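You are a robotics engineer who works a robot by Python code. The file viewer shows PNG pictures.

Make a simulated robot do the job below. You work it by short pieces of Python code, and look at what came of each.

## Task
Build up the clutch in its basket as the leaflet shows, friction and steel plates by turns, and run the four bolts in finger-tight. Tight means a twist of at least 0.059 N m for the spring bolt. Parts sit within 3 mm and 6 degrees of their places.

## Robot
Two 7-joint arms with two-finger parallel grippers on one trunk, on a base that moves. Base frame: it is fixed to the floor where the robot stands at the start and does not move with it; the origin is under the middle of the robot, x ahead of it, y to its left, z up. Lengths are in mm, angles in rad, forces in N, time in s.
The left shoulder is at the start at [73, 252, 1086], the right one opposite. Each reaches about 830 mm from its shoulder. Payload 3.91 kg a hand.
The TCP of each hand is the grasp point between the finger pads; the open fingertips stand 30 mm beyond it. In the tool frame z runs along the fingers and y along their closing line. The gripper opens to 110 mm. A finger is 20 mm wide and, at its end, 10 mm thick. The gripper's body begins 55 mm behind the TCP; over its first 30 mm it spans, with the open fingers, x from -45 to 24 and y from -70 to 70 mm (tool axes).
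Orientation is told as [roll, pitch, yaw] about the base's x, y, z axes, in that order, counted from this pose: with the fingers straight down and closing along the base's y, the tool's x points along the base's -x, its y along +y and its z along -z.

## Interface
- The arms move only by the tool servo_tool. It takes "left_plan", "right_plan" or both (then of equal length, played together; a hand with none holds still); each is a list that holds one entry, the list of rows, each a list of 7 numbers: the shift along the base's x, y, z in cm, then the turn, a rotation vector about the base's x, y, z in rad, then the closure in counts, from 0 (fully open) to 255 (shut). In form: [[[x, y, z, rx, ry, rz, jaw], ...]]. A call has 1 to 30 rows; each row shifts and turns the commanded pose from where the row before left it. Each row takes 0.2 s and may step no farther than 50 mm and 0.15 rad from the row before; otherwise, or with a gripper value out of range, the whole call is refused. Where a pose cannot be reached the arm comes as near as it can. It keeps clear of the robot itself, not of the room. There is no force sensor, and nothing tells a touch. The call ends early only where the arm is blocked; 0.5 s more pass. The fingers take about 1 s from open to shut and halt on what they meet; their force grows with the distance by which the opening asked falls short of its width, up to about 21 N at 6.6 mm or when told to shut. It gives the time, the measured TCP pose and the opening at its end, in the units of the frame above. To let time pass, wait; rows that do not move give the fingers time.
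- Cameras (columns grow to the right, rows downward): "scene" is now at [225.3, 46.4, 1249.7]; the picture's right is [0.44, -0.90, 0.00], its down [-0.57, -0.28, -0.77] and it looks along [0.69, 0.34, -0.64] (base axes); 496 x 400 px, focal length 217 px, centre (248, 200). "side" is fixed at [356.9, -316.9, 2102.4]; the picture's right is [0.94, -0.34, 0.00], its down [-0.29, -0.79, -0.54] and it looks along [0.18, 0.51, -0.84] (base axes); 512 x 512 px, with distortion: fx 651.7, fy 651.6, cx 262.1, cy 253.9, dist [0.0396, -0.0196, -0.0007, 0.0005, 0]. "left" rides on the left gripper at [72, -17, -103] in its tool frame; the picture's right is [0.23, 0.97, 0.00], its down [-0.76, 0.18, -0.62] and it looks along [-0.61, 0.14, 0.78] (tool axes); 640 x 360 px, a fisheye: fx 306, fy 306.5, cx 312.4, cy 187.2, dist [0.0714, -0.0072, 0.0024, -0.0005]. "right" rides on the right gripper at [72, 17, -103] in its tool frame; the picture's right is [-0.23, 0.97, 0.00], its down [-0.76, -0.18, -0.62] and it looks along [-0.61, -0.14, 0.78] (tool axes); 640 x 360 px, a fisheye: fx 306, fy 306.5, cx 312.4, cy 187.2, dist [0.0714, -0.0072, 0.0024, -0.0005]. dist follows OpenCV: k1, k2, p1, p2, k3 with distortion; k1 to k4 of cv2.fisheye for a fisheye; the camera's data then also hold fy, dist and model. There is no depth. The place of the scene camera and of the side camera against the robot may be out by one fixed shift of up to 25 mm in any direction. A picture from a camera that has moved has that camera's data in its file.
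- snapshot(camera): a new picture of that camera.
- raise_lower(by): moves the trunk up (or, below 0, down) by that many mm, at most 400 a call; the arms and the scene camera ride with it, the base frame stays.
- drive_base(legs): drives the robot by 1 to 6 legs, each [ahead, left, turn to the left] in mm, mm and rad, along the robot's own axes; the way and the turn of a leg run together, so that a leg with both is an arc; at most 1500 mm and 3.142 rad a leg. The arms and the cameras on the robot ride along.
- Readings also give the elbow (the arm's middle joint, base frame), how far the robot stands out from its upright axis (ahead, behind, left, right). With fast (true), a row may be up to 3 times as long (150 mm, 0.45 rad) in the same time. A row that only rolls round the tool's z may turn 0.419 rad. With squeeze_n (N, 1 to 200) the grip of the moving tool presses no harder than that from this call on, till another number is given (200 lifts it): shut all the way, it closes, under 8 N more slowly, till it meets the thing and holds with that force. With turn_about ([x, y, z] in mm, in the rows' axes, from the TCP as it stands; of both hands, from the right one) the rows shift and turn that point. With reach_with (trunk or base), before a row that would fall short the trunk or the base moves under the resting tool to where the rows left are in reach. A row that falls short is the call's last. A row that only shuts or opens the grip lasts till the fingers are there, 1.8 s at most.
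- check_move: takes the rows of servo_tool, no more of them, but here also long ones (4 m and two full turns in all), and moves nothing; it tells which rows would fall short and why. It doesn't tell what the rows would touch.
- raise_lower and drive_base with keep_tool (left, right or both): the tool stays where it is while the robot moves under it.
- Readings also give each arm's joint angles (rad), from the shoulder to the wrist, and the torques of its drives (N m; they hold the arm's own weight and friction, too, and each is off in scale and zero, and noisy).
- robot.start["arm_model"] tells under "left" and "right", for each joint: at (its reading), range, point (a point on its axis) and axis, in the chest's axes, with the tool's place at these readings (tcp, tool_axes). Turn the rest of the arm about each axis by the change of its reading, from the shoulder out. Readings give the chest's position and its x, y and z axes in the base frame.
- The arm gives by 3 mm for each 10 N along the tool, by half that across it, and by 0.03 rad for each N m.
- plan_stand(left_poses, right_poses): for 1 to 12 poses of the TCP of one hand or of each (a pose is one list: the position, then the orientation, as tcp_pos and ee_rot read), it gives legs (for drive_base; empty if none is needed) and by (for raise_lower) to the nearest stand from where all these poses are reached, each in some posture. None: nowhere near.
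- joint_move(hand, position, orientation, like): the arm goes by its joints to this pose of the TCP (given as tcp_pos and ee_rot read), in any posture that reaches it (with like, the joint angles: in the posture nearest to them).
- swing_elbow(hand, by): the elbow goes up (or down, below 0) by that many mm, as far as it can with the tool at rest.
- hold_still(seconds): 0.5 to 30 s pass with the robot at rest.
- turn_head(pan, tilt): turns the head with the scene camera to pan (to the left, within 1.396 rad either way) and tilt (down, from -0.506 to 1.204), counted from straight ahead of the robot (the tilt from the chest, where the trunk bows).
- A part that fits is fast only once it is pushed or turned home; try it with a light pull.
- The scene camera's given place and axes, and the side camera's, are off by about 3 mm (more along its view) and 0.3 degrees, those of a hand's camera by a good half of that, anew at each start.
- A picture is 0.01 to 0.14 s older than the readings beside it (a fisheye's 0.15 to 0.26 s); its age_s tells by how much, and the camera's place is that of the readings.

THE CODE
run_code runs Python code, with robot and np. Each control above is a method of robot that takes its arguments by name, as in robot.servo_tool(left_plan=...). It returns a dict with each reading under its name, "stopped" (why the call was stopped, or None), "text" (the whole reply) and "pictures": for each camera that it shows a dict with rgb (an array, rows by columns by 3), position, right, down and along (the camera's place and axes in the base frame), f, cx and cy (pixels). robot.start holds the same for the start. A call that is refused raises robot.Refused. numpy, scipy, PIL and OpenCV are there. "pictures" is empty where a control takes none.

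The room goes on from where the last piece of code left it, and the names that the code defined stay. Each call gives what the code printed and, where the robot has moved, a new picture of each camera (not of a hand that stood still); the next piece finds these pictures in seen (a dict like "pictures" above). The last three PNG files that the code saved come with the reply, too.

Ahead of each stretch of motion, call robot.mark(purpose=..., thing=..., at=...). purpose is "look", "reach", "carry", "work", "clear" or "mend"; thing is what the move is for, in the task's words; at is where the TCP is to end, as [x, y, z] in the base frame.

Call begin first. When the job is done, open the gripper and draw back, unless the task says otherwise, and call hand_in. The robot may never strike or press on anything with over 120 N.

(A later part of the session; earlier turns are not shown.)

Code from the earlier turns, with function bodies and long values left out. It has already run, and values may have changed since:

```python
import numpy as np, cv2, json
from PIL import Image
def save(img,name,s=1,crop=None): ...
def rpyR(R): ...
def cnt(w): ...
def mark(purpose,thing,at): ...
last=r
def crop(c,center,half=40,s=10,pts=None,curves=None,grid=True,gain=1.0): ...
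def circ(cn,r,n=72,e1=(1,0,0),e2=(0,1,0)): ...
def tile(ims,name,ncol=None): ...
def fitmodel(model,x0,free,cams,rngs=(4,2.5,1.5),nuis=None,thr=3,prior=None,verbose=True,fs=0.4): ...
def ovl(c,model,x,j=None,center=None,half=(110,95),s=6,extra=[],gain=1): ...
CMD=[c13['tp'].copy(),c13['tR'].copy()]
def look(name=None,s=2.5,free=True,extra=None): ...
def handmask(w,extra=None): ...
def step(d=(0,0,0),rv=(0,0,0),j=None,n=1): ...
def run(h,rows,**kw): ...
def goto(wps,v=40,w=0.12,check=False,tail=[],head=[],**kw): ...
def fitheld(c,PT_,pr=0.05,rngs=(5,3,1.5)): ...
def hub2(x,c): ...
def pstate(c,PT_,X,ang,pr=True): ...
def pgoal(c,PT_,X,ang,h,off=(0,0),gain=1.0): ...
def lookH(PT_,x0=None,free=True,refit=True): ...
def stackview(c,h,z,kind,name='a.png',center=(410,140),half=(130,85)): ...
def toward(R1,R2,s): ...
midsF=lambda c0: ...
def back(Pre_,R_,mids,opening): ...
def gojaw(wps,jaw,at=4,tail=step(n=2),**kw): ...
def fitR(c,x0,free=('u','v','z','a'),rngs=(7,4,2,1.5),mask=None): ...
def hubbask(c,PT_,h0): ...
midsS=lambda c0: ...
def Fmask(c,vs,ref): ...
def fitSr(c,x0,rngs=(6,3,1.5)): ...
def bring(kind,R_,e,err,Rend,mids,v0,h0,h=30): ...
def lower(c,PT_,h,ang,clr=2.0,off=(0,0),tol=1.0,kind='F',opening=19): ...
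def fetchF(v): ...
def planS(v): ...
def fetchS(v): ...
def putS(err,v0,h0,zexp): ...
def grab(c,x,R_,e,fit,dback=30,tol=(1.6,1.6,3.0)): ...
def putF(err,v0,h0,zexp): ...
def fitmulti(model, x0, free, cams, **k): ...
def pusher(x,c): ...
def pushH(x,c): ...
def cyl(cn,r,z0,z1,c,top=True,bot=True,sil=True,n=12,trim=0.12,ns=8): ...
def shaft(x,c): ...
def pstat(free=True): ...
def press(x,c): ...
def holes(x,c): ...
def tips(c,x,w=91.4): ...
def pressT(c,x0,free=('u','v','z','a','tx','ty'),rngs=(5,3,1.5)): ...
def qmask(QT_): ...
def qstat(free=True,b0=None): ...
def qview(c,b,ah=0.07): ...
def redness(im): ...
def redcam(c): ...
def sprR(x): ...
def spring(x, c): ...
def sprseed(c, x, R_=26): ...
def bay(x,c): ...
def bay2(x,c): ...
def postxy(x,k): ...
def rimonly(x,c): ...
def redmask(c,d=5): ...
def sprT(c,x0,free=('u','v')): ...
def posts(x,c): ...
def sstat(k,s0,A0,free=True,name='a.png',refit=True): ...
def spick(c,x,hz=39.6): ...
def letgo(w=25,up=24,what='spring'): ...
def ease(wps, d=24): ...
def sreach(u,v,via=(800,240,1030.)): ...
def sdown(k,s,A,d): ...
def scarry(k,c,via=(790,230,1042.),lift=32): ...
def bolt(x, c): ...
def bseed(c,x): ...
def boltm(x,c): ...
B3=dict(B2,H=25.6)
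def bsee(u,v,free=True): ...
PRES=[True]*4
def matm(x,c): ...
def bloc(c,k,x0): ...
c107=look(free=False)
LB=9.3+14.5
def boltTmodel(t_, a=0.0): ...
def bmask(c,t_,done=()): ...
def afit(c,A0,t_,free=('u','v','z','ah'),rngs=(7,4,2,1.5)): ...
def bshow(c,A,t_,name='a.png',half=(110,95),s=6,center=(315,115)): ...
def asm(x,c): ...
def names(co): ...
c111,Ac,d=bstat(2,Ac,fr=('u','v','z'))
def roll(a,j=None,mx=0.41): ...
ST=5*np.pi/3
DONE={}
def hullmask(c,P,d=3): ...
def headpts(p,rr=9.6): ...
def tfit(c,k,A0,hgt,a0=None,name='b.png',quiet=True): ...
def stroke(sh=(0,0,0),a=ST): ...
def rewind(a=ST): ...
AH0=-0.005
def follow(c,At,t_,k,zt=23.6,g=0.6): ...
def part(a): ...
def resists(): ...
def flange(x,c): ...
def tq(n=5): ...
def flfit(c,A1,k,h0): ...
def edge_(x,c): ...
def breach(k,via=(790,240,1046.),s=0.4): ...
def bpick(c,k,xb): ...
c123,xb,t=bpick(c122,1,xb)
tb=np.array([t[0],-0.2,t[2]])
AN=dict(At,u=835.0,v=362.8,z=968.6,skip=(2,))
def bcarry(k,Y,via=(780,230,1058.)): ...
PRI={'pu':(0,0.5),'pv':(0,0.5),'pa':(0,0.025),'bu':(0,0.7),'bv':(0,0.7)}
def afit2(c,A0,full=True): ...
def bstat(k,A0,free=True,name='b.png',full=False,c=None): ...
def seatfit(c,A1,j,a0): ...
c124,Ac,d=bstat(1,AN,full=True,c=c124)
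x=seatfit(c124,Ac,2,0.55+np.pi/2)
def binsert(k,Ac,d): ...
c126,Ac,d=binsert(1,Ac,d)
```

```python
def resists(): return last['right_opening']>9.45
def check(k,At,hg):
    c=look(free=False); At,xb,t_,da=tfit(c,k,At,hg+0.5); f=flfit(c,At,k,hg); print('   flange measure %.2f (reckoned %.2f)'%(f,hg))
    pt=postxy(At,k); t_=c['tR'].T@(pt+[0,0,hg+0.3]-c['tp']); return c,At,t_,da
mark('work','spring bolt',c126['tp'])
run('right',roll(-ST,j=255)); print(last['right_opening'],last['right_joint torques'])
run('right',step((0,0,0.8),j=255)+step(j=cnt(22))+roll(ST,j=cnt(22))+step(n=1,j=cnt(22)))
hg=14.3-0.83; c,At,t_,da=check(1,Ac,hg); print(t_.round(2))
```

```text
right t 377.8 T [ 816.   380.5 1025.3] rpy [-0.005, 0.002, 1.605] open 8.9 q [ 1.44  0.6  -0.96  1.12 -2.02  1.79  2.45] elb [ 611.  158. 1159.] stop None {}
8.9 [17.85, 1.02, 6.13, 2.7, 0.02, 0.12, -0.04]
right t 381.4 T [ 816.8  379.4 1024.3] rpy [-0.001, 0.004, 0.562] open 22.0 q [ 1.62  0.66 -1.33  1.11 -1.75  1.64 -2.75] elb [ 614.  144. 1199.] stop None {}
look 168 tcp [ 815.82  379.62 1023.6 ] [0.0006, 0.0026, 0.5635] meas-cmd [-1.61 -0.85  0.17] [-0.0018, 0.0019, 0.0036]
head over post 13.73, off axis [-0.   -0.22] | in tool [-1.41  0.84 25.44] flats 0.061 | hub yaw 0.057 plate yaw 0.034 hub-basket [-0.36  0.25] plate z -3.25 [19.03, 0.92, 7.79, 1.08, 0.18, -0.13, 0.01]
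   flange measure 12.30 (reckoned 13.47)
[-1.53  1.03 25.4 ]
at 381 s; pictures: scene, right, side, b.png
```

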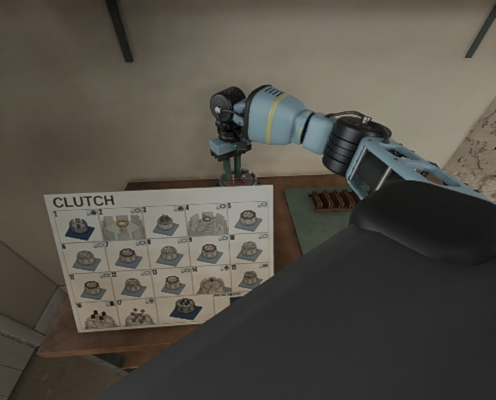

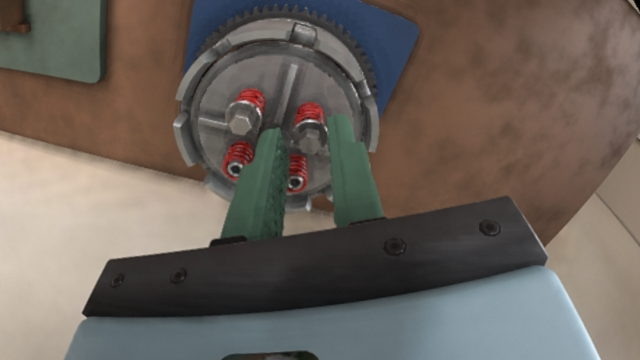

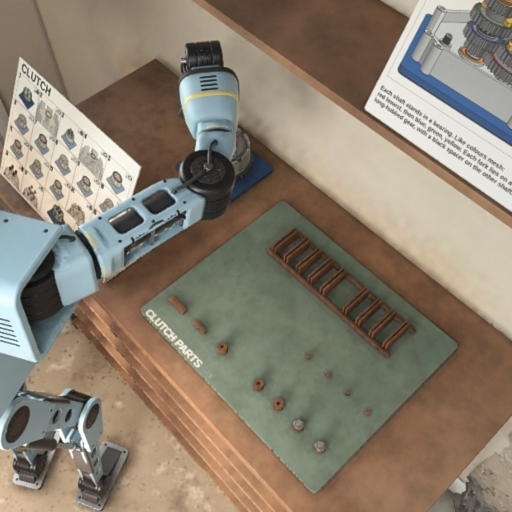

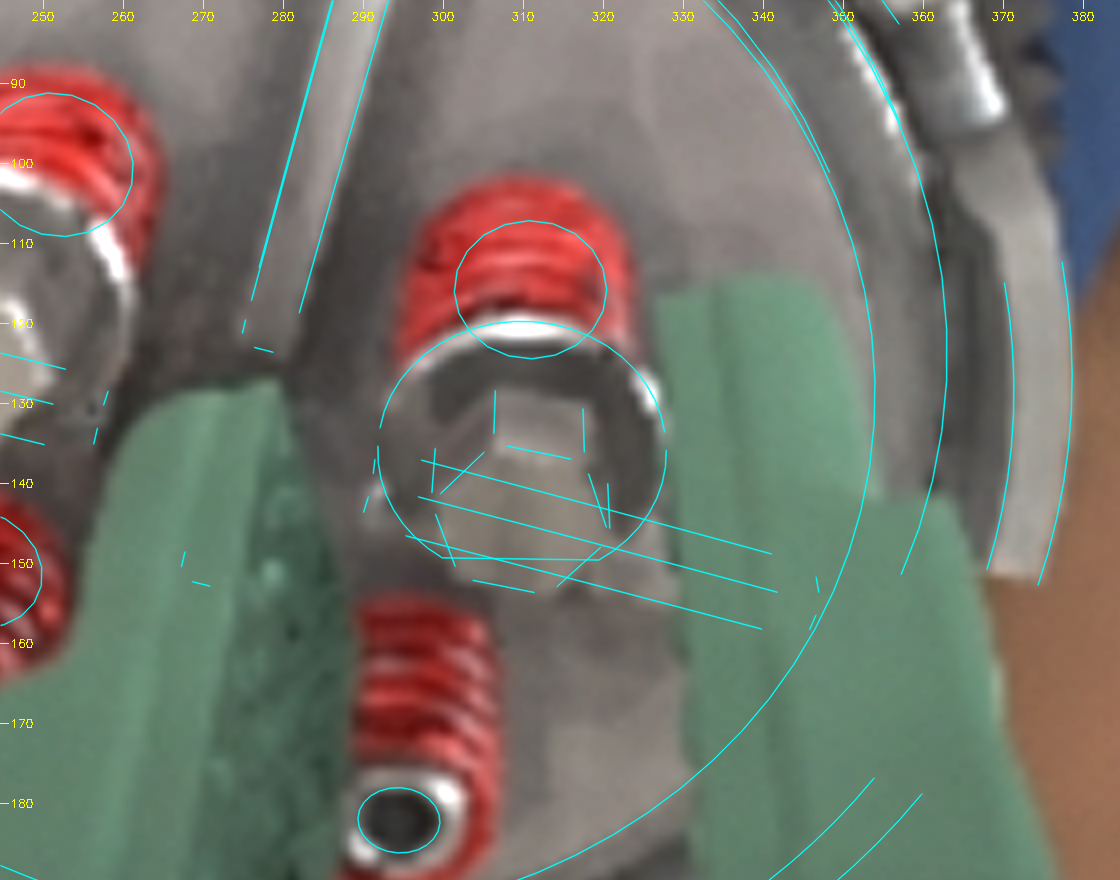

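```python
def follow2(c,At,t_,k,adv=0.83,zt=23.8):
    e=0.75*c['tR']@np.array([t_[0]-0.0,t_[1]+0.25,0]); e[2]=-0.8*(t_[2]-zt); an=At['ah']+np.pi/4+k*np.pi/2
    err=AH0-At['ah']; h=(0.8*np.clip(err,-0.06,0.06)*25*np.array([-np.sin(an),np.cos(an),0]) if abs(err)>0.03 else np.zeros(3))
    return e,h
def stroke2(e,h,a=ST):
    rows=(step(e,j=cnt(22)) if np.abs(e).max()>0.35 else [])+step(j=255)+(step(h+[0,0,-0.3],j=255) if np.any(h) else [])+roll(-a,j=255)
    run('right',rows); print('   opening',last['right_opening'],'torques',last['right_joint torques'])
AH0=0.0
for i in range(3):
    e,h=follow2(c,At,t_,1); print('shift',e.round(2),h.round(2))
    stroke2(e,h)
    if resists(): print('resists'); break
    rewind(); hg-=0.83; c,At,t_,da=check(1,At,hg)
    if abs(da)>0.2: break
```

```text
shift [ 0.46  1.42 -1.28] [ 0.76  0.86 -0.  ]
right t 385.4 T [ 818.7  380.7 1022.5] rpy [0.004, 0.005, 1.6] open 8.9 q [ 1.46  0.59 -0.99  1.09 -2.    1.78  2.45] elb [ 610.  160. 1162.] stop None {}
   opening 8.9 torques [20.82, 1.9, 7.23, 2.48, -0.18, -0.36, 0.04]
right t 388.8 T [ 818.6  383.3 1022.7] rpy [-0.001, 0.001, 0.561] open 21.8 q [ 1.62  0.65 -1.34  1.1  -1.75  1.62 -2.74] elb [ 616.  146. 1202.] stop None {}
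look 169 tcp [ 818.26  383.03 1021.55] [-0.0004, -0.0019, 0.561] meas-cmd [-0.39  0.28 -0.3 ] [-0.0003, -0.0025, 0.0011]
head over post 12.82, off axis [-0.07 -0.12] | in tool [ 1.91 -1.76 23.5 ] flats 0.047 | hub yaw 0.057 plate yaw 0.034 hub-basket [-0.28  0.19] plate z -3.25 [19.49, 0.36, 7.53, 1.49, 0.13, -0.15, 0.0]
   flange measure 12.00 (reckoned 12.64)
shift [-0.56 -1.63  0.34] [ 0.76  0.86 -0.  ]
right t 392.7 T [ 817.5  381.1 1022.8] rpy [0.002, 0.006, 1.605] open 9.1 q [ 1.46  0.59 -1.    1.1  -2.    1.78  2.45] elb [ 609.  160. 1162.] stop None {}
   opening 9.1 torques [20.32, 0.92, 7.7, 2.91, -0.05, -0.3, 0.02]
right t 396.2 T [ 817.6  381.  1021.9] rpy [0.002, -0.001, 0.562] open 21.8 q [ 1.62  0.65 -1.34  1.1  -1.74  1.62 -2.75] elb [ 617.  148. 1204.] stop None {}
look 170 tcp [ 816.35  381.   1021.5 ] [0.0033, -0.0007, 0.564] meas-cmd [-2.51 -0.98 -0.39] [0.0022, 0.0005, 0.0041]
head over post 12.21, off axis [ 0.   -0.08] | in tool [ 0.69 -0.41 24.3 ] flats 0.038 | hub yaw 0.025 plate yaw 0.011 hub-basket [-0.19  0.3 ] plate z -3.25 [20.76, 0.7, 7.4, 0.45, 0.11, -0.1, 0.07]
   flange measure 10.97 (reckoned 11.81)
shift [-0.37 -0.32 -0.48] [0. 0. 0.]
right t 399.7 T [ 818.4  382.7 1021.3] rpy [0.003, 0.004, 1.607] open 9.1 q [ 1.46  0.6  -1.    1.09 -1.99  1.77  2.44] elb [ 610.  158. 1166.] stop None {}
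   opening 9.1 torques [19.74, 2.16, 6.63, 2.42, -0.36, -0.17, 0.0]
right t 403.3 T [ 818.4  382.5 1021.5] rpy [-0.002, 0.001, 0.567] open 21.9 q [ 1.62  0.65 -1.35  1.1  -1.74  1.62 -2.75] elb [ 617.  147. 1204.] stop None {}
look 171 tcp [ 817.62  381.72 1021.08] [-0.0021, 0.0008, 0.566] meas-cmd [-0.87  0.06 -0.33] [-0.0031, -0.0011, 0.0061]
head over post 11.74, off axis [-0.05 -0.01] | in tool [ 0.63 -0.65 25.32] flats 0.045 | hub yaw 0.025 plate yaw 0.005 hub-basket [-0.23  0.14] plate z -3.25 [19.69, 0.81, 8.21, 1.1, 0.07, -0.06, 0.03]
   flange measure 10.95 (reckoned 10.98)
at 403 s; pictures: scene, side, b.png
```

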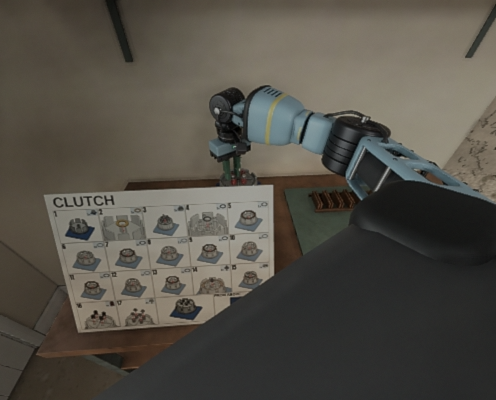

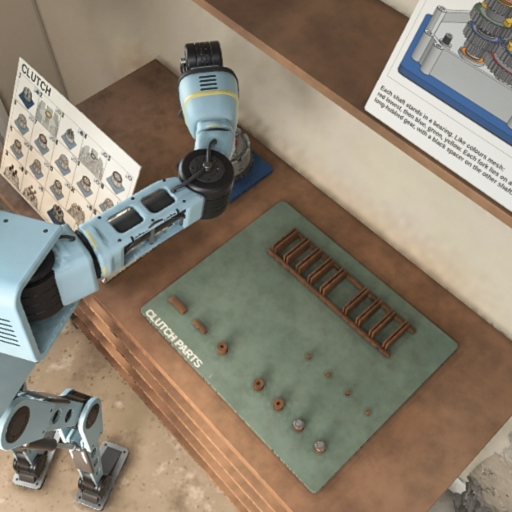

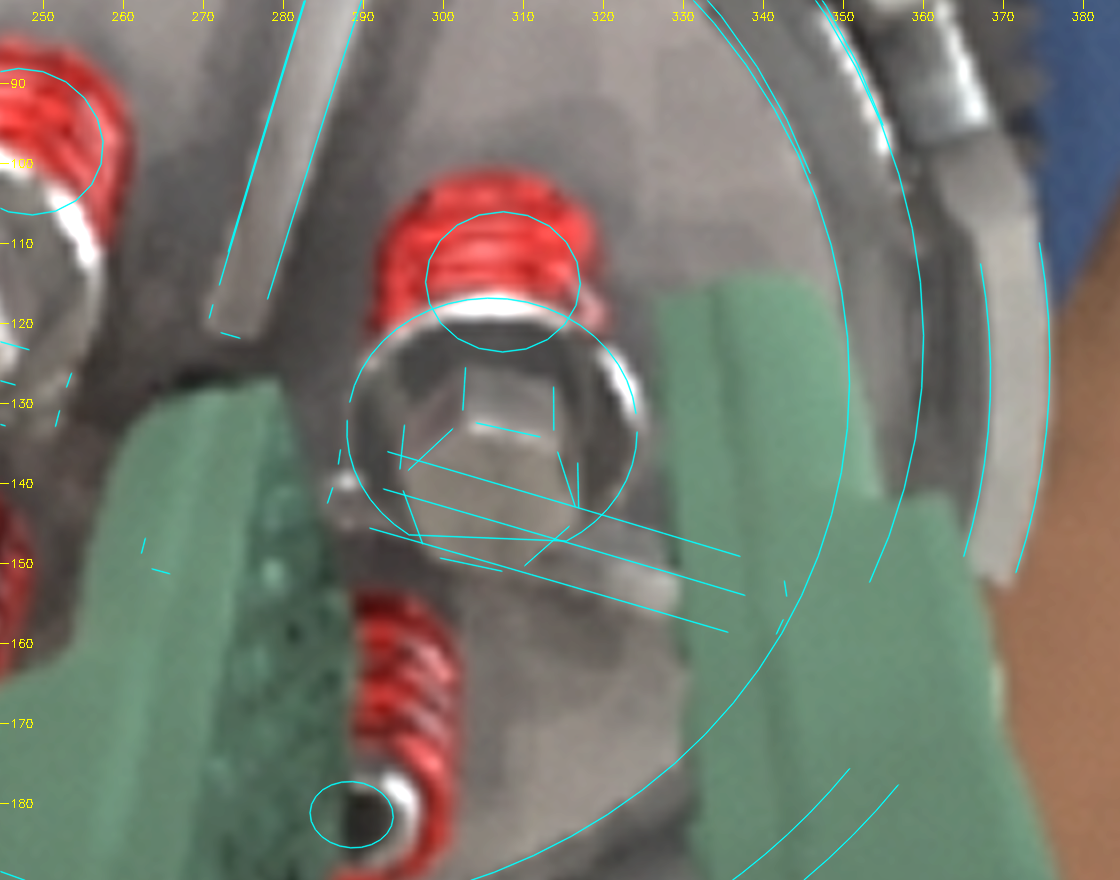

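```python
e,h=follow2(c,At,t_,1); print('shift',e.round(2),h.round(2))
stroke2(e,h,a=np.radians(76)); done=76
while not resists() and done<300:
    part(np.radians(60)); done+=60
print('turned',done)
if resists(): tq(3)
c127=c=look(free=False); Image.fromarray(crop(c,(307,130),40,10,gain=1.6)).save('a.png')
```

```text
shift [-0.2  -0.5  -1.59] [0. 0. 0.]
right t 405.1 T [ 817.2  380.7 1020.9] rpy [-0.005, -0.001, -0.77] open 9.0 q [ 1.59  0.65 -1.29  1.1  -1.78  1.65 -1.42] elb [ 618.  151. 1193.] stop None {}
   opening 9.0 torques [19.37, -0.22, 7.84, 1.88, 0.88, -0.31, 0.02]
right t 406.1 T [ 817.2  379.8 1020.9] rpy [-0.003, -0.004, -1.82] open 9.0 q [ 1.56  0.64 -1.24  1.1  -1.81  1.67 -0.38] elb [ 617.  149. 1187.] stop None {}
   opening 9.0 torques [19.59, -0.4, 7.61, 1.35, 0.11, -0.73, -0.04]
right t 407.2 T [ 816.9  380.6 1020.5] rpy [-0.001, 0.0, -2.864] open 9.0 q [ 1.53  0.64 -1.18  1.11 -1.86  1.69  0.67] elb [ 615.  152. 1180.] stop None {}
   opening 9.0 torques [19.97, 0.91, 6.98, 1.41, -0.35, -0.67, 0.07]
right t 408.3 T [ 817.2  379.8 1019.7] rpy [0.001, 0.004, 2.371] open 9.9 q [ 1.5   0.62 -1.11  1.11 -1.92  1.73  1.7 ] elb [ 615.  152. 1173.] stop None {}
   opening 9.9 torques [20.13, 2.54, 8.03, 2.41, -0.16, -0.46, 0.2]
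turned 256
   openings [9.9, 9.9, 9.9] j7 [0.07, 0.13, 0.01] mean j5-7 [-0.34 -0.44  0.07]
look 172 tcp [ 815.7   379.51 1019.41] [0.0012, 0.001, 2.3751] meas-cmd [-2.59 -1.65 -0.41] [-0.0007, -0.0006, 0.0]
at 410 s; pictures: scene, right, side, a.png
```

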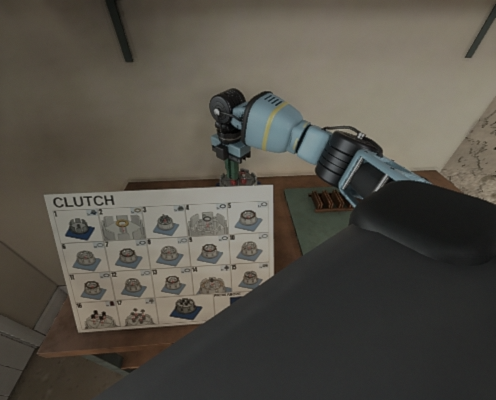

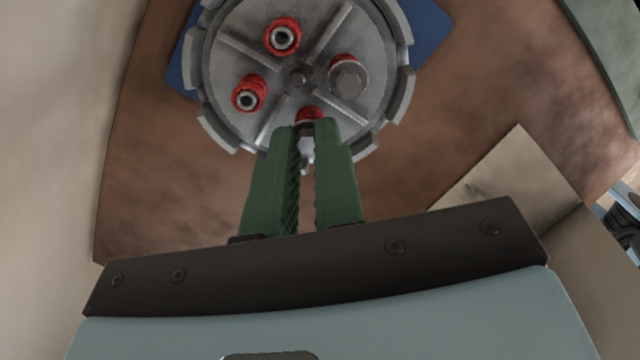

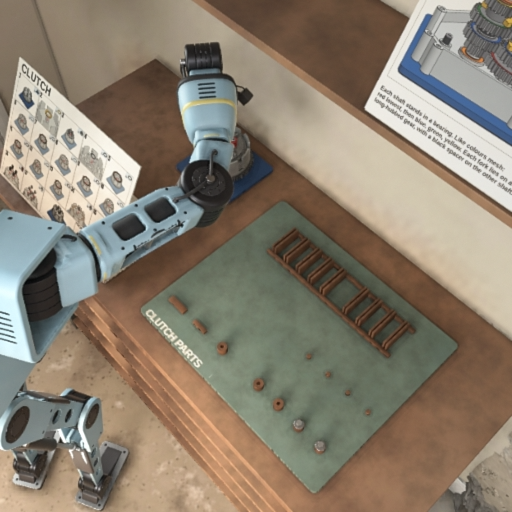

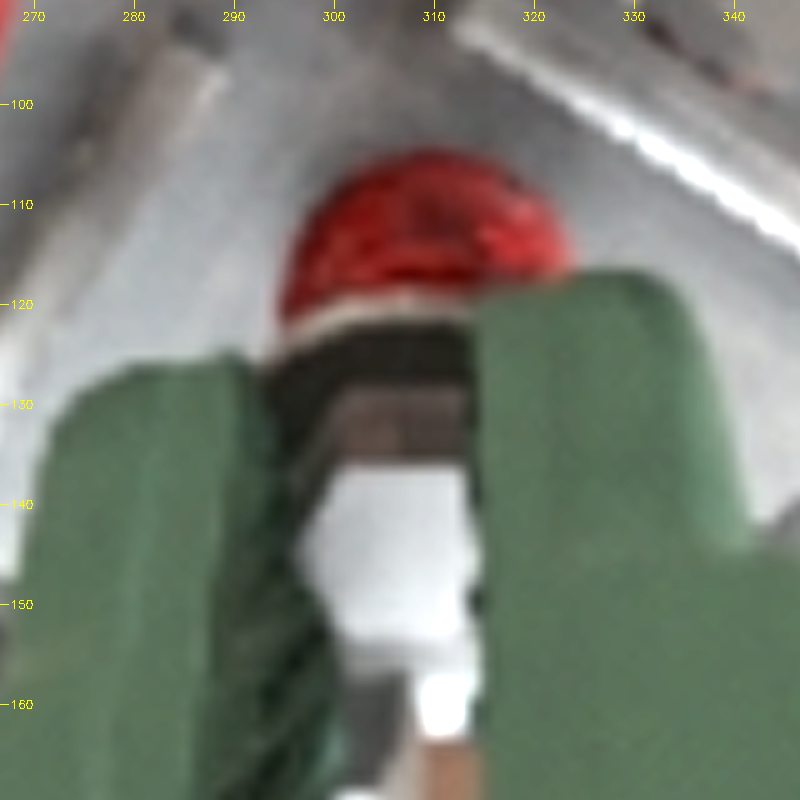

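```python
def bleave(k,At,a0):
    DONE[k]=10.3
    mark('clear','spring bolt',CMD[0]+[0,0,22])
    run('right',step(j=cnt(22))+step((0,0,7),j=cnt(22))+step((0,0,15),j=cnt(22)))
    c=look(); At,xb,t_,da=tfit(c,k,At,10.5,a0=rpyR(c['tR'])[2]+np.pi/2+a0,name='a.png'); print('flange',flfit(c,At,k,10.3)); return c,At
c128,At=bleave(1,At,0.28)
c129,xb,t=breach(2,s=0.22)
```

```text
right t 411.0 T [ 818.6  380.9 1043.5] rpy [0.0, 0.003, 2.371] open 21.9 q [ 1.54  0.62 -1.1   1.1  -1.9   1.76  1.7 ] elb [ 612.  152. 1186.] stop None {}
look 173 tcp [ 817.41  379.61 1043.22] [0.0001, 0.0011, 2.3756] meas-cmd [-0.88 -1.55  1.4 ] [0.0, -0.0014, 0.0005]
head over post 11.08, off axis [0.31 0.12] | in tool [-1.49  0.92 44.34] flats 0.228 | hub yaw 0.012 plate yaw -0.006 hub-basket [-0.12  0.25] plate z -3.25 [20.08, 0.66, 6.83, 2.13, 0.13, 0.02, 0.01]
flange 9.156997066816984
  min {'rack': 101, 'walls': 66, 'bask': 27, 'leaf': 82, 'table': 33, 'wall': 62} rows 19
right t 415.3 T [ 513.7 -207.8  954.4] rpy [0.005, 0.003, -1.637] open 21.9 q [ 1.25  2.28 -1.81  1.8  -1.31  0.87 -1.59] elb [ 275. -157. 1333.] stop None {}
look 174 tcp [ 514.74 -209.13  952.97] [0.0036, 0.0052, -1.6348] meas-cmd [0.64 0.17 0.97] [0.0049, -0.004, -0.004]
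{'u': (514.05, 0.064), 'v': (-209.35, 0.065), 'a': (-0.068, 0.024)} n 110 mad 0.28 
{'u': (514.06, 0.133), 'v': (-209.33, 0.344), 'z': (915.07, 0.75)} n 110 mad 0.27 
{'u': (513.98, 0.04), 'v': (-99.52, 0.056), 'z': (889.12, 0.114)} n 277 mad 0.25 
{'u': (514.01, 0.064), 'v': (-209.5, 0.065), 'a': (-0.067, 0.024)} n 109 mad 0.28 
head top in tool [-0.61 -0.84 38.25]
at 415 s; pictures: scene, right, side, a.png, b.png
```

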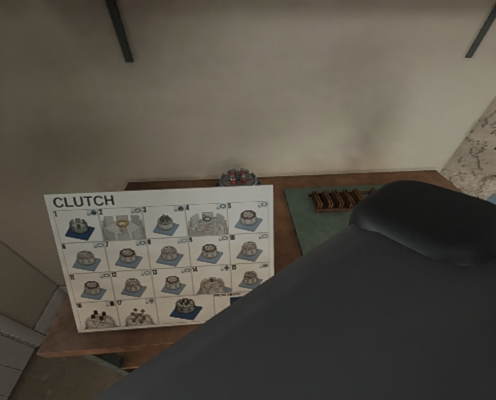

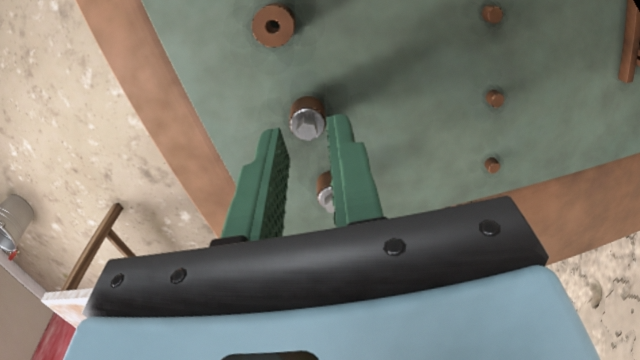

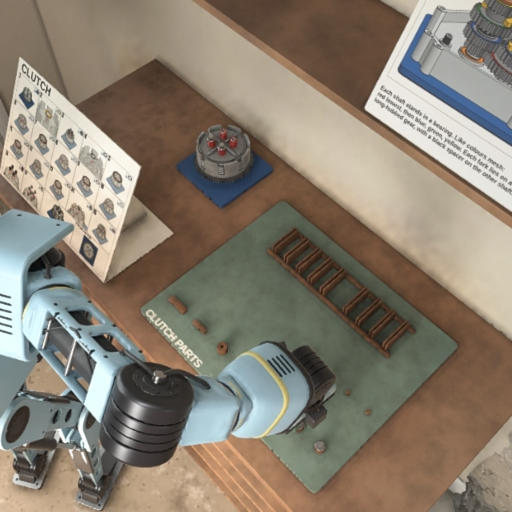

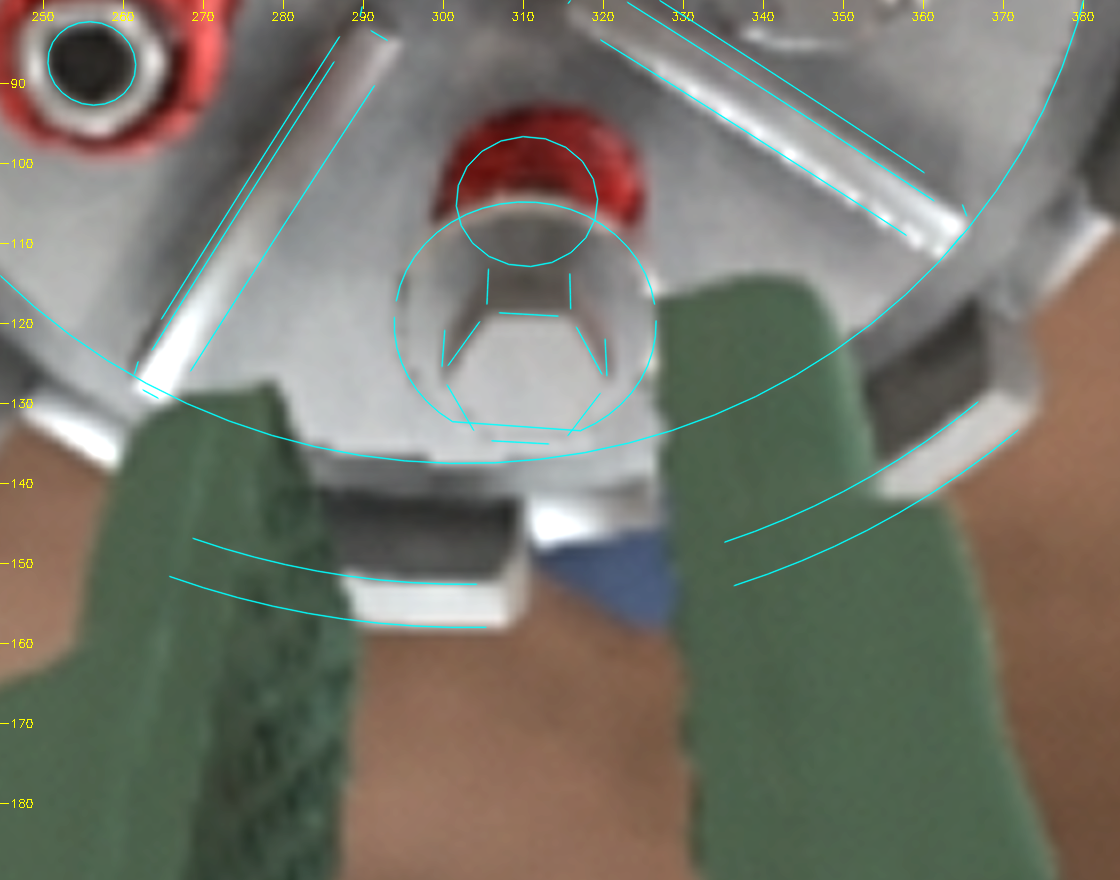

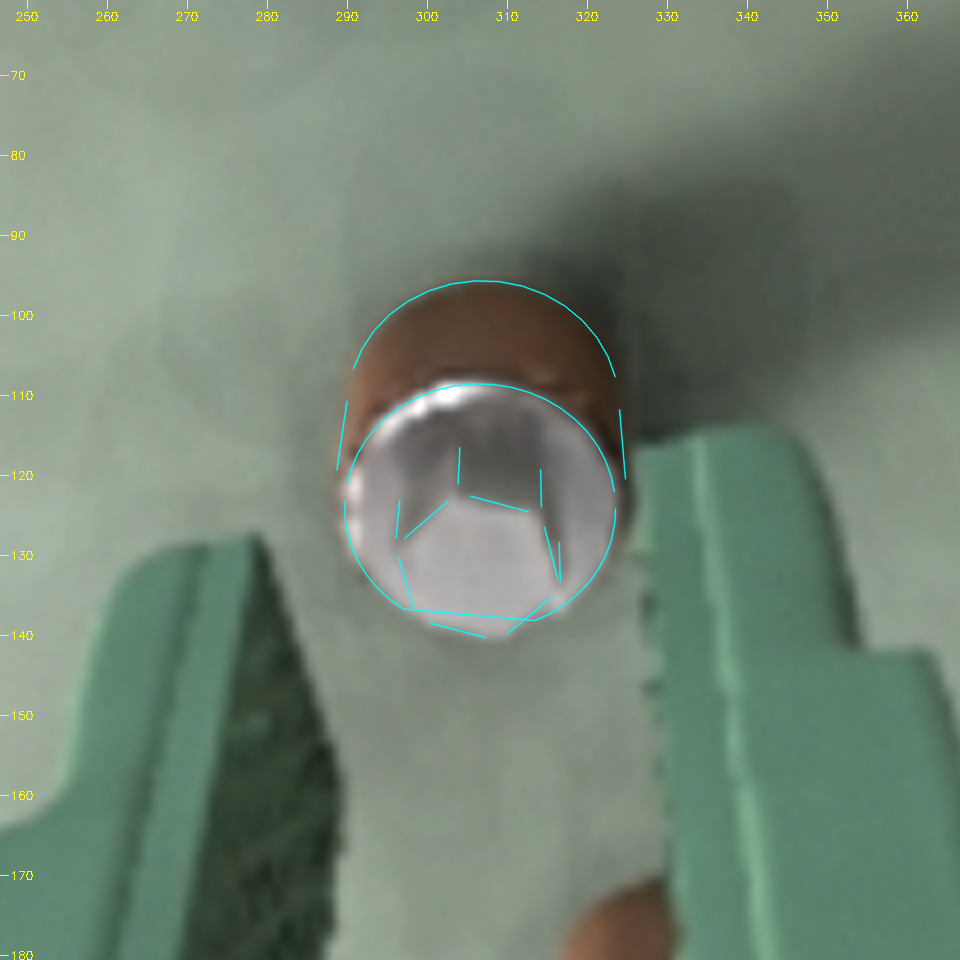

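```python
c130,xb,t=bpick(c129,2,xb)
assert 8.6<last['right_opening']<9.6
PRES[2]=False; tb=np.array([t[0],-0.15,t[2]])
AN=dict(At,u=835.1,v=363.3,z=968.4); AN.pop('_d')
mark('carry','spring bolt',postxy(AN,0)+[0,0,40])
bcarry(0,0.3,via=(805,230,1060.))
c131,Ac,d=bstat(0,AN,full=True)
save(c131['rgb'][0:260,150:470],'a.png',4)
```

```text
right t 416.2 T [ 512.3 -210.1  938.2] rpy [0.005, 0.003, -1.637] open 21.9 q [ 1.26  2.25 -1.85  1.78 -1.32  0.84 -1.59] elb [ 282. -162. 1327.] stop None {}
look 175 tcp [ 513.25 -209.54  939.07] [0.0046, 0.0022, -1.6361] meas-cmd [-0.71 -0.02  0.78] [0.002, -0.0047, -0.0053]
{'u': (512.74, 0.042), 'v': (-98.95, 0.053), 'z': (889.82, 0.107)} n 258 mad 0.32 
{'u': (512.83, 0.067), 'v': (-208.89, 0.069), 'a': (0.052, 0.03)} n 99 mad 0.34 
head top in tool [ 0.57 -0.57 23.64]
shift [-0.19  0.39  0.28]
right t 416.9 T [ 513.8 -207.6  938.8] rpy [-0.005, 0.003, -1.631] open 9.5 q [ 1.25  2.25 -1.85  1.77 -1.32  0.85 -1.6 ] elb [ 285. -164. 1328.] stop None {}
look 176 tcp [ 514.16 -210.27  938.41] [-0.0037, 0.0035, -1.6295] meas-cmd [ 0.38 -0.75 -0.08] [0.0033, 0.0044, 0.0023]
{'u': (513.29, 0.055), 'v': (-99.65, 0.058), 'z': (888.82, 0.125)} n 148 mad 0.25 
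{'u': (513.34, 0.16), 'v': (-209.64, 0.087), 'a': (0.074, 0.048)} n 32 mad 0.13 
head top in tool [ 0.5  -0.77 24.  ]
9.5 [-3.89, 8.56, 6.32, -1.37, 0.13, -0.2, 0.02]
  min {'rack': 113, 'walls': 78, 'bask': 24, 'leaf': 57, 'table': 22, 'wall': 28} rows 21
right t 421.8 T [ 853.6  382.  1038. ] rpy [0.0, 0.003, 0.303] open 9.5 q [ 1.59  0.53 -1.14  0.83 -1.92  1.71 -2.67] elb [ 617.  188. 1196.] stop None {}
look 177 tcp [ 852.98  381.51 1037.02] [-0.0004, 0.0012, 0.3039] meas-cmd [-0.01  0.03 -1.94] [-0.0007, 0.0011, 0.0039]
{'u': (835.64, 0.116), 'v': (363.87, 0.151), 'z': (968.07, 0.103), 'ah': (0.02, 0.006), 'pu': (-0.05, 0.121), 'pv': (0.076, 0.157), 'pa': (-0.026, 0.006), 'bu': (0.177, 0.143), 'bv': (-0.192, 0.158)} n 330 mad 0.21 
tip - post [-0.46 -0.7   4.39] torques [22.33, 0.7, 5.71, 2.26, 0.03, -0.09, 0.15] opening 9.5
at 422 s; pictures: scene, right, side, c.png, b.png, a.png
```

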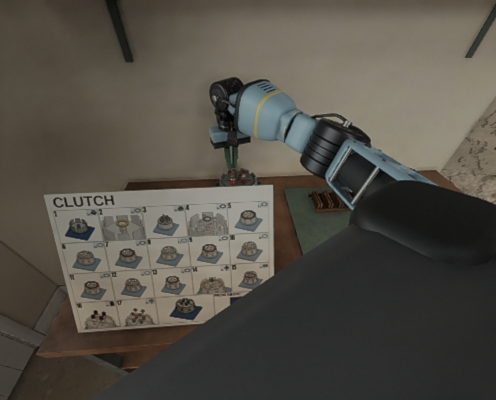

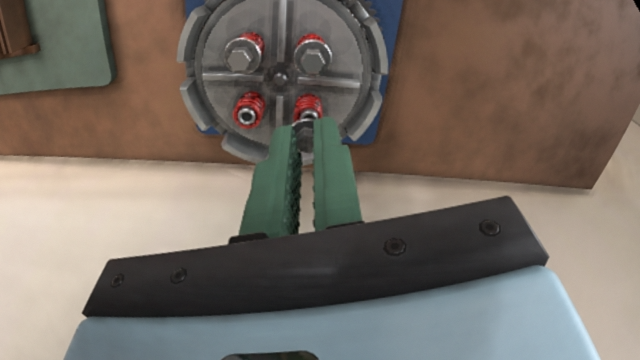

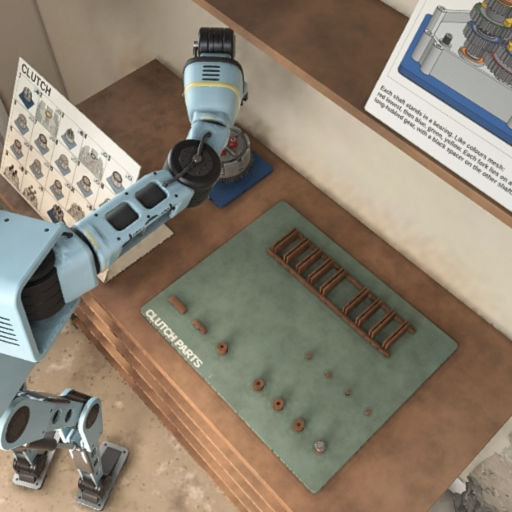

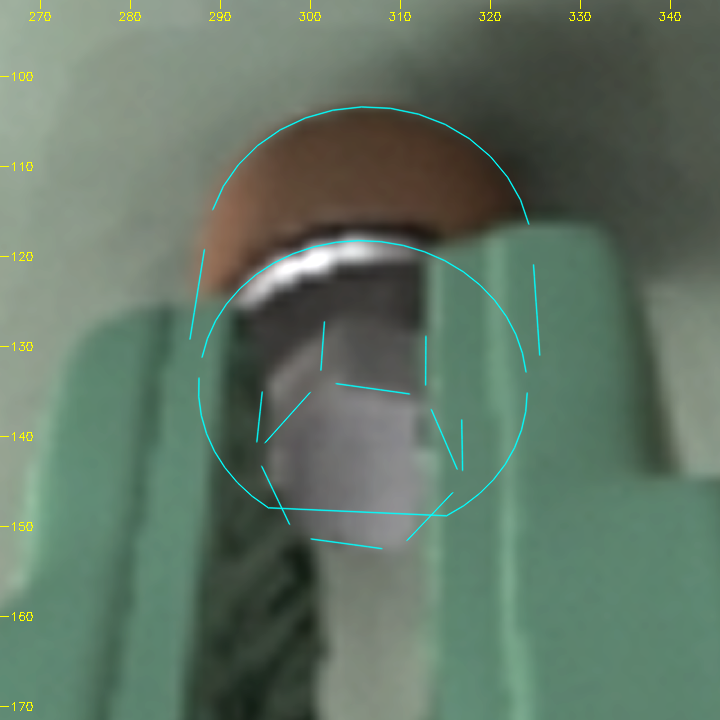

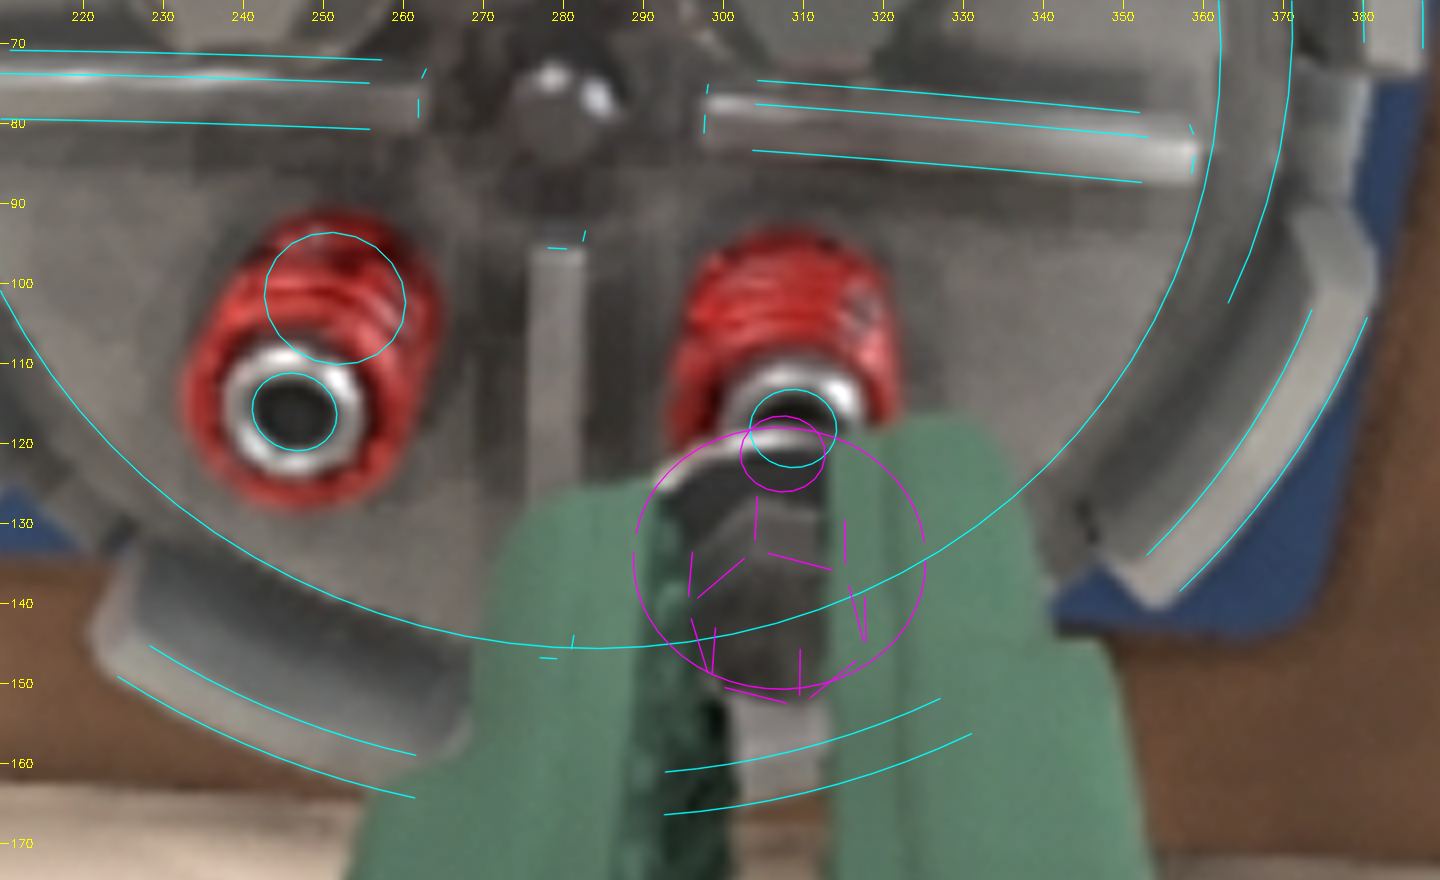

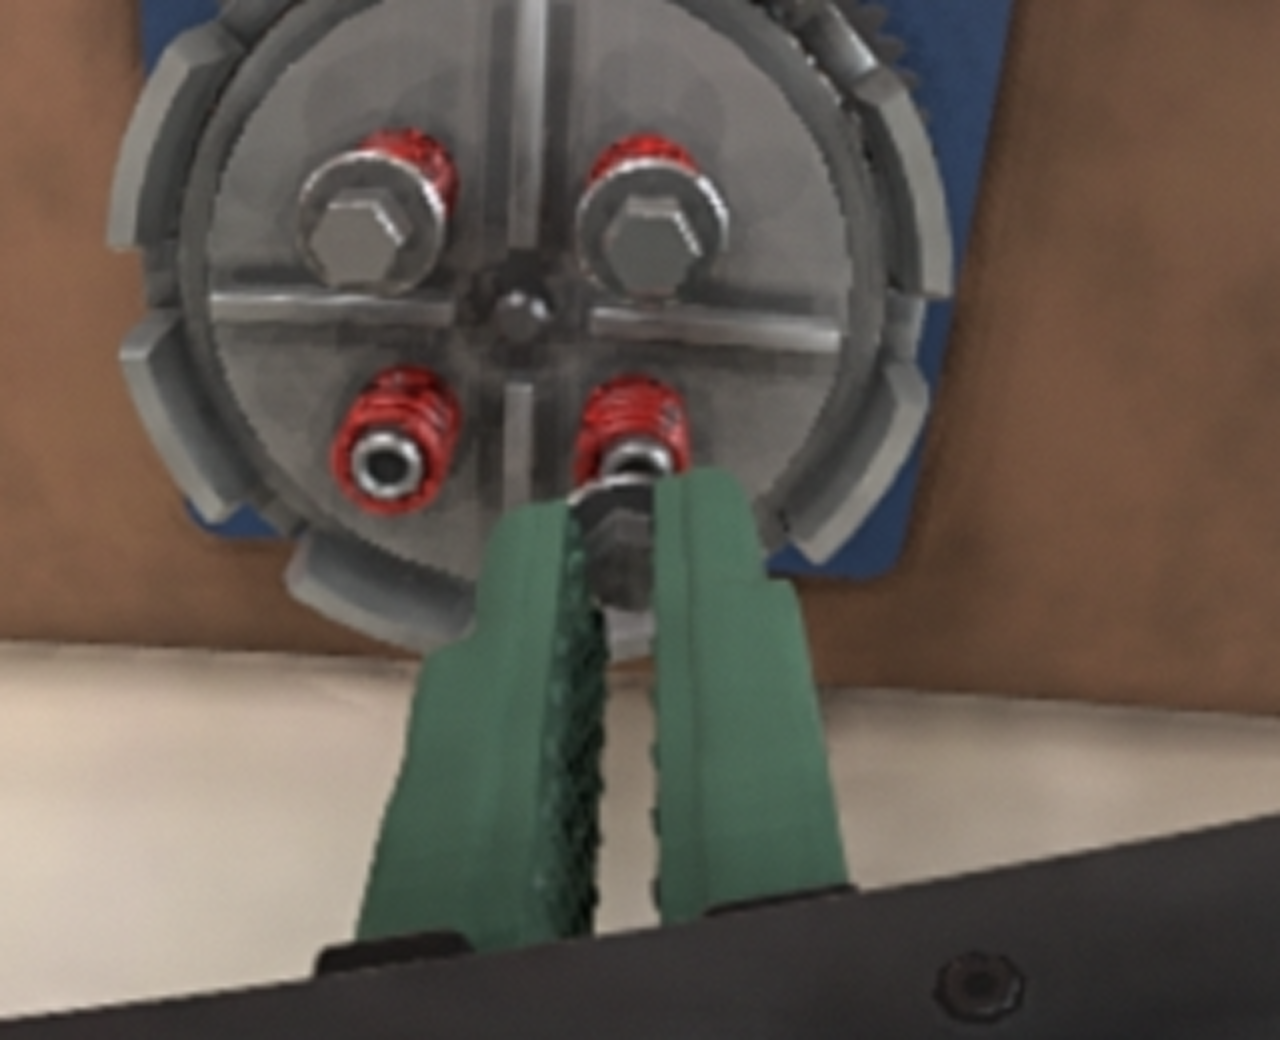

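```python
tile([crop(c_,(306,132),(22,26),14,gain=1.6) for c_ in (c111,c124,c131)]+[crop(c_,(306,132),(22,26),14,gain=1.6) for c_ in (c107,c123,c130)],'a.png',3)
for j,a0 in((2,0.55),(1,0.55)): seatfit(c131,Ac,j,a0+np.pi/2)
```

```text
post 2 head over post 10.46 off [-0.12  0.22] angle 2.075 flange 8.88
post 1 head over post 11.27 off [-0.16  0.01] angle 2.145 flange 9.64
at 422 s; pictures: a.png
```

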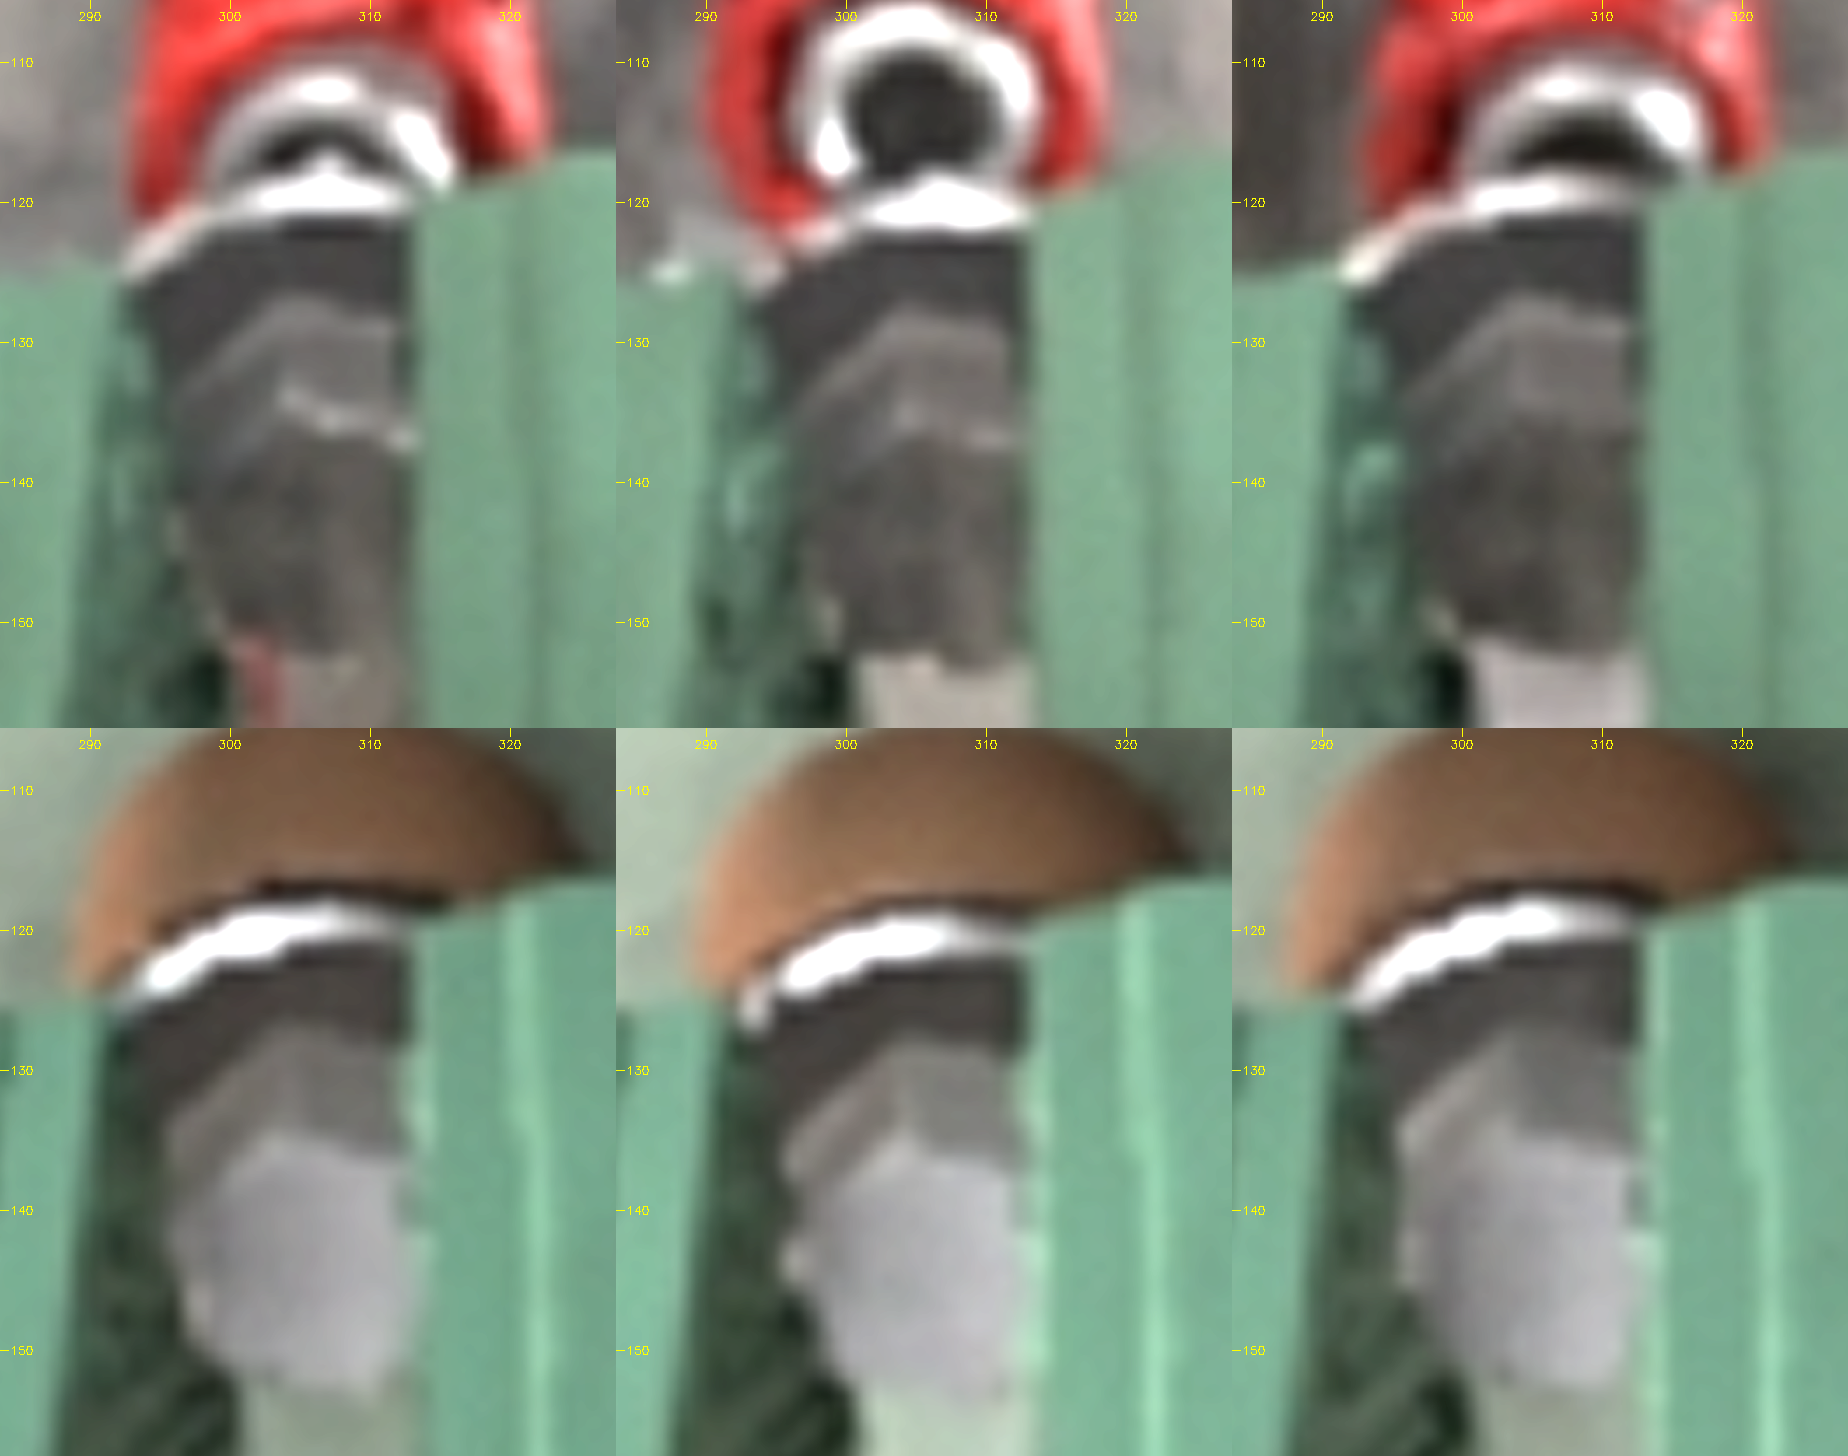

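```python
goto([(CMD[0]+[0.3,0.45,-2.5],None,None,6)],tail=step(n=2))
c132,Ac,d=bstat(0,Ac)
if np.hypot(*d[:2])<0.9 and d[2]>0.5: c133,Ac,d=binsert(0,Ac,d)
```

```text
right t 422.4 T [ 853.4  381.2 1034.8] rpy [0.0, 0.003, 0.303] open 9.5 q [ 1.59  0.53 -1.14  0.83 -1.92  1.7  -2.67] elb [ 615.  184. 1195.] stop None {}
look 178 tcp [ 852.75  381.94 1033.93] [-0.0006, 0.0011, 0.304] meas-cmd [-0.53  0.   -2.04] [-0.0008, 0.0007, 0.0033]
{'u': (835.0, 0.052), 'v': (363.29, 0.034), 'z': (968.54, 0.098)} n 322 mad 0.21 
tip - post [-0.04  0.3   0.84] torques [21.54, 1.22, 6.01, 2.3, 0.09, -0.05, 0.01] opening 9.5
right t 423.3 T [ 853.5  382.  1030.2] rpy [-0.0, 0.005, 0.303] open 9.5 q [ 1.59  0.53 -1.14  0.83 -1.92  1.69 -2.67] elb [ 616.  185. 1195.] stop None {}
look 179 tcp [ 853.22  381.11 1030.13] [0.0014, 0.0035, 0.3044] meas-cmd [ 0.03 -0.6  -0.9 ] [0.0006, 0.0034, 0.003]
{'u': (835.17, 0.049), 'v': (362.94, 0.032), 'z': (968.81, 0.093)} n 325 mad 0.21 
tip - post [ 0.11 -0.13 -3.24] torques [21.88, 2.07, 6.41, 1.8, -0.21, -0.2, 0.0] opening 9.5
right t 424.6 T [ 853.7  381.3 1025.4] rpy [0.0, 0.001, 0.301] open 9.4 q [ 1.58  0.53 -1.14  0.83 -1.92  1.68 -2.67] elb [ 614.  188. 1191.] stop None {}
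look 180 tcp [ 853.74  381.84 1025.26] [-0.0009, -0.0006, 0.3041] meas-cmd [0.61 0.07 0.99] [-0.0004, -0.0012, 0.0027]
{'u': (836.25, 0.049), 'v': (363.49, 0.033), 'z': (968.94, 0.091)} n 325 mad 0.24 
tip - post [-0.22  0.   -8.24] torques [20.32, 1.09, 5.62, 1.56, 0.0, 0.12, 0.04] opening 9.4
at 425 s; pictures: scene, right, side, b.png
```

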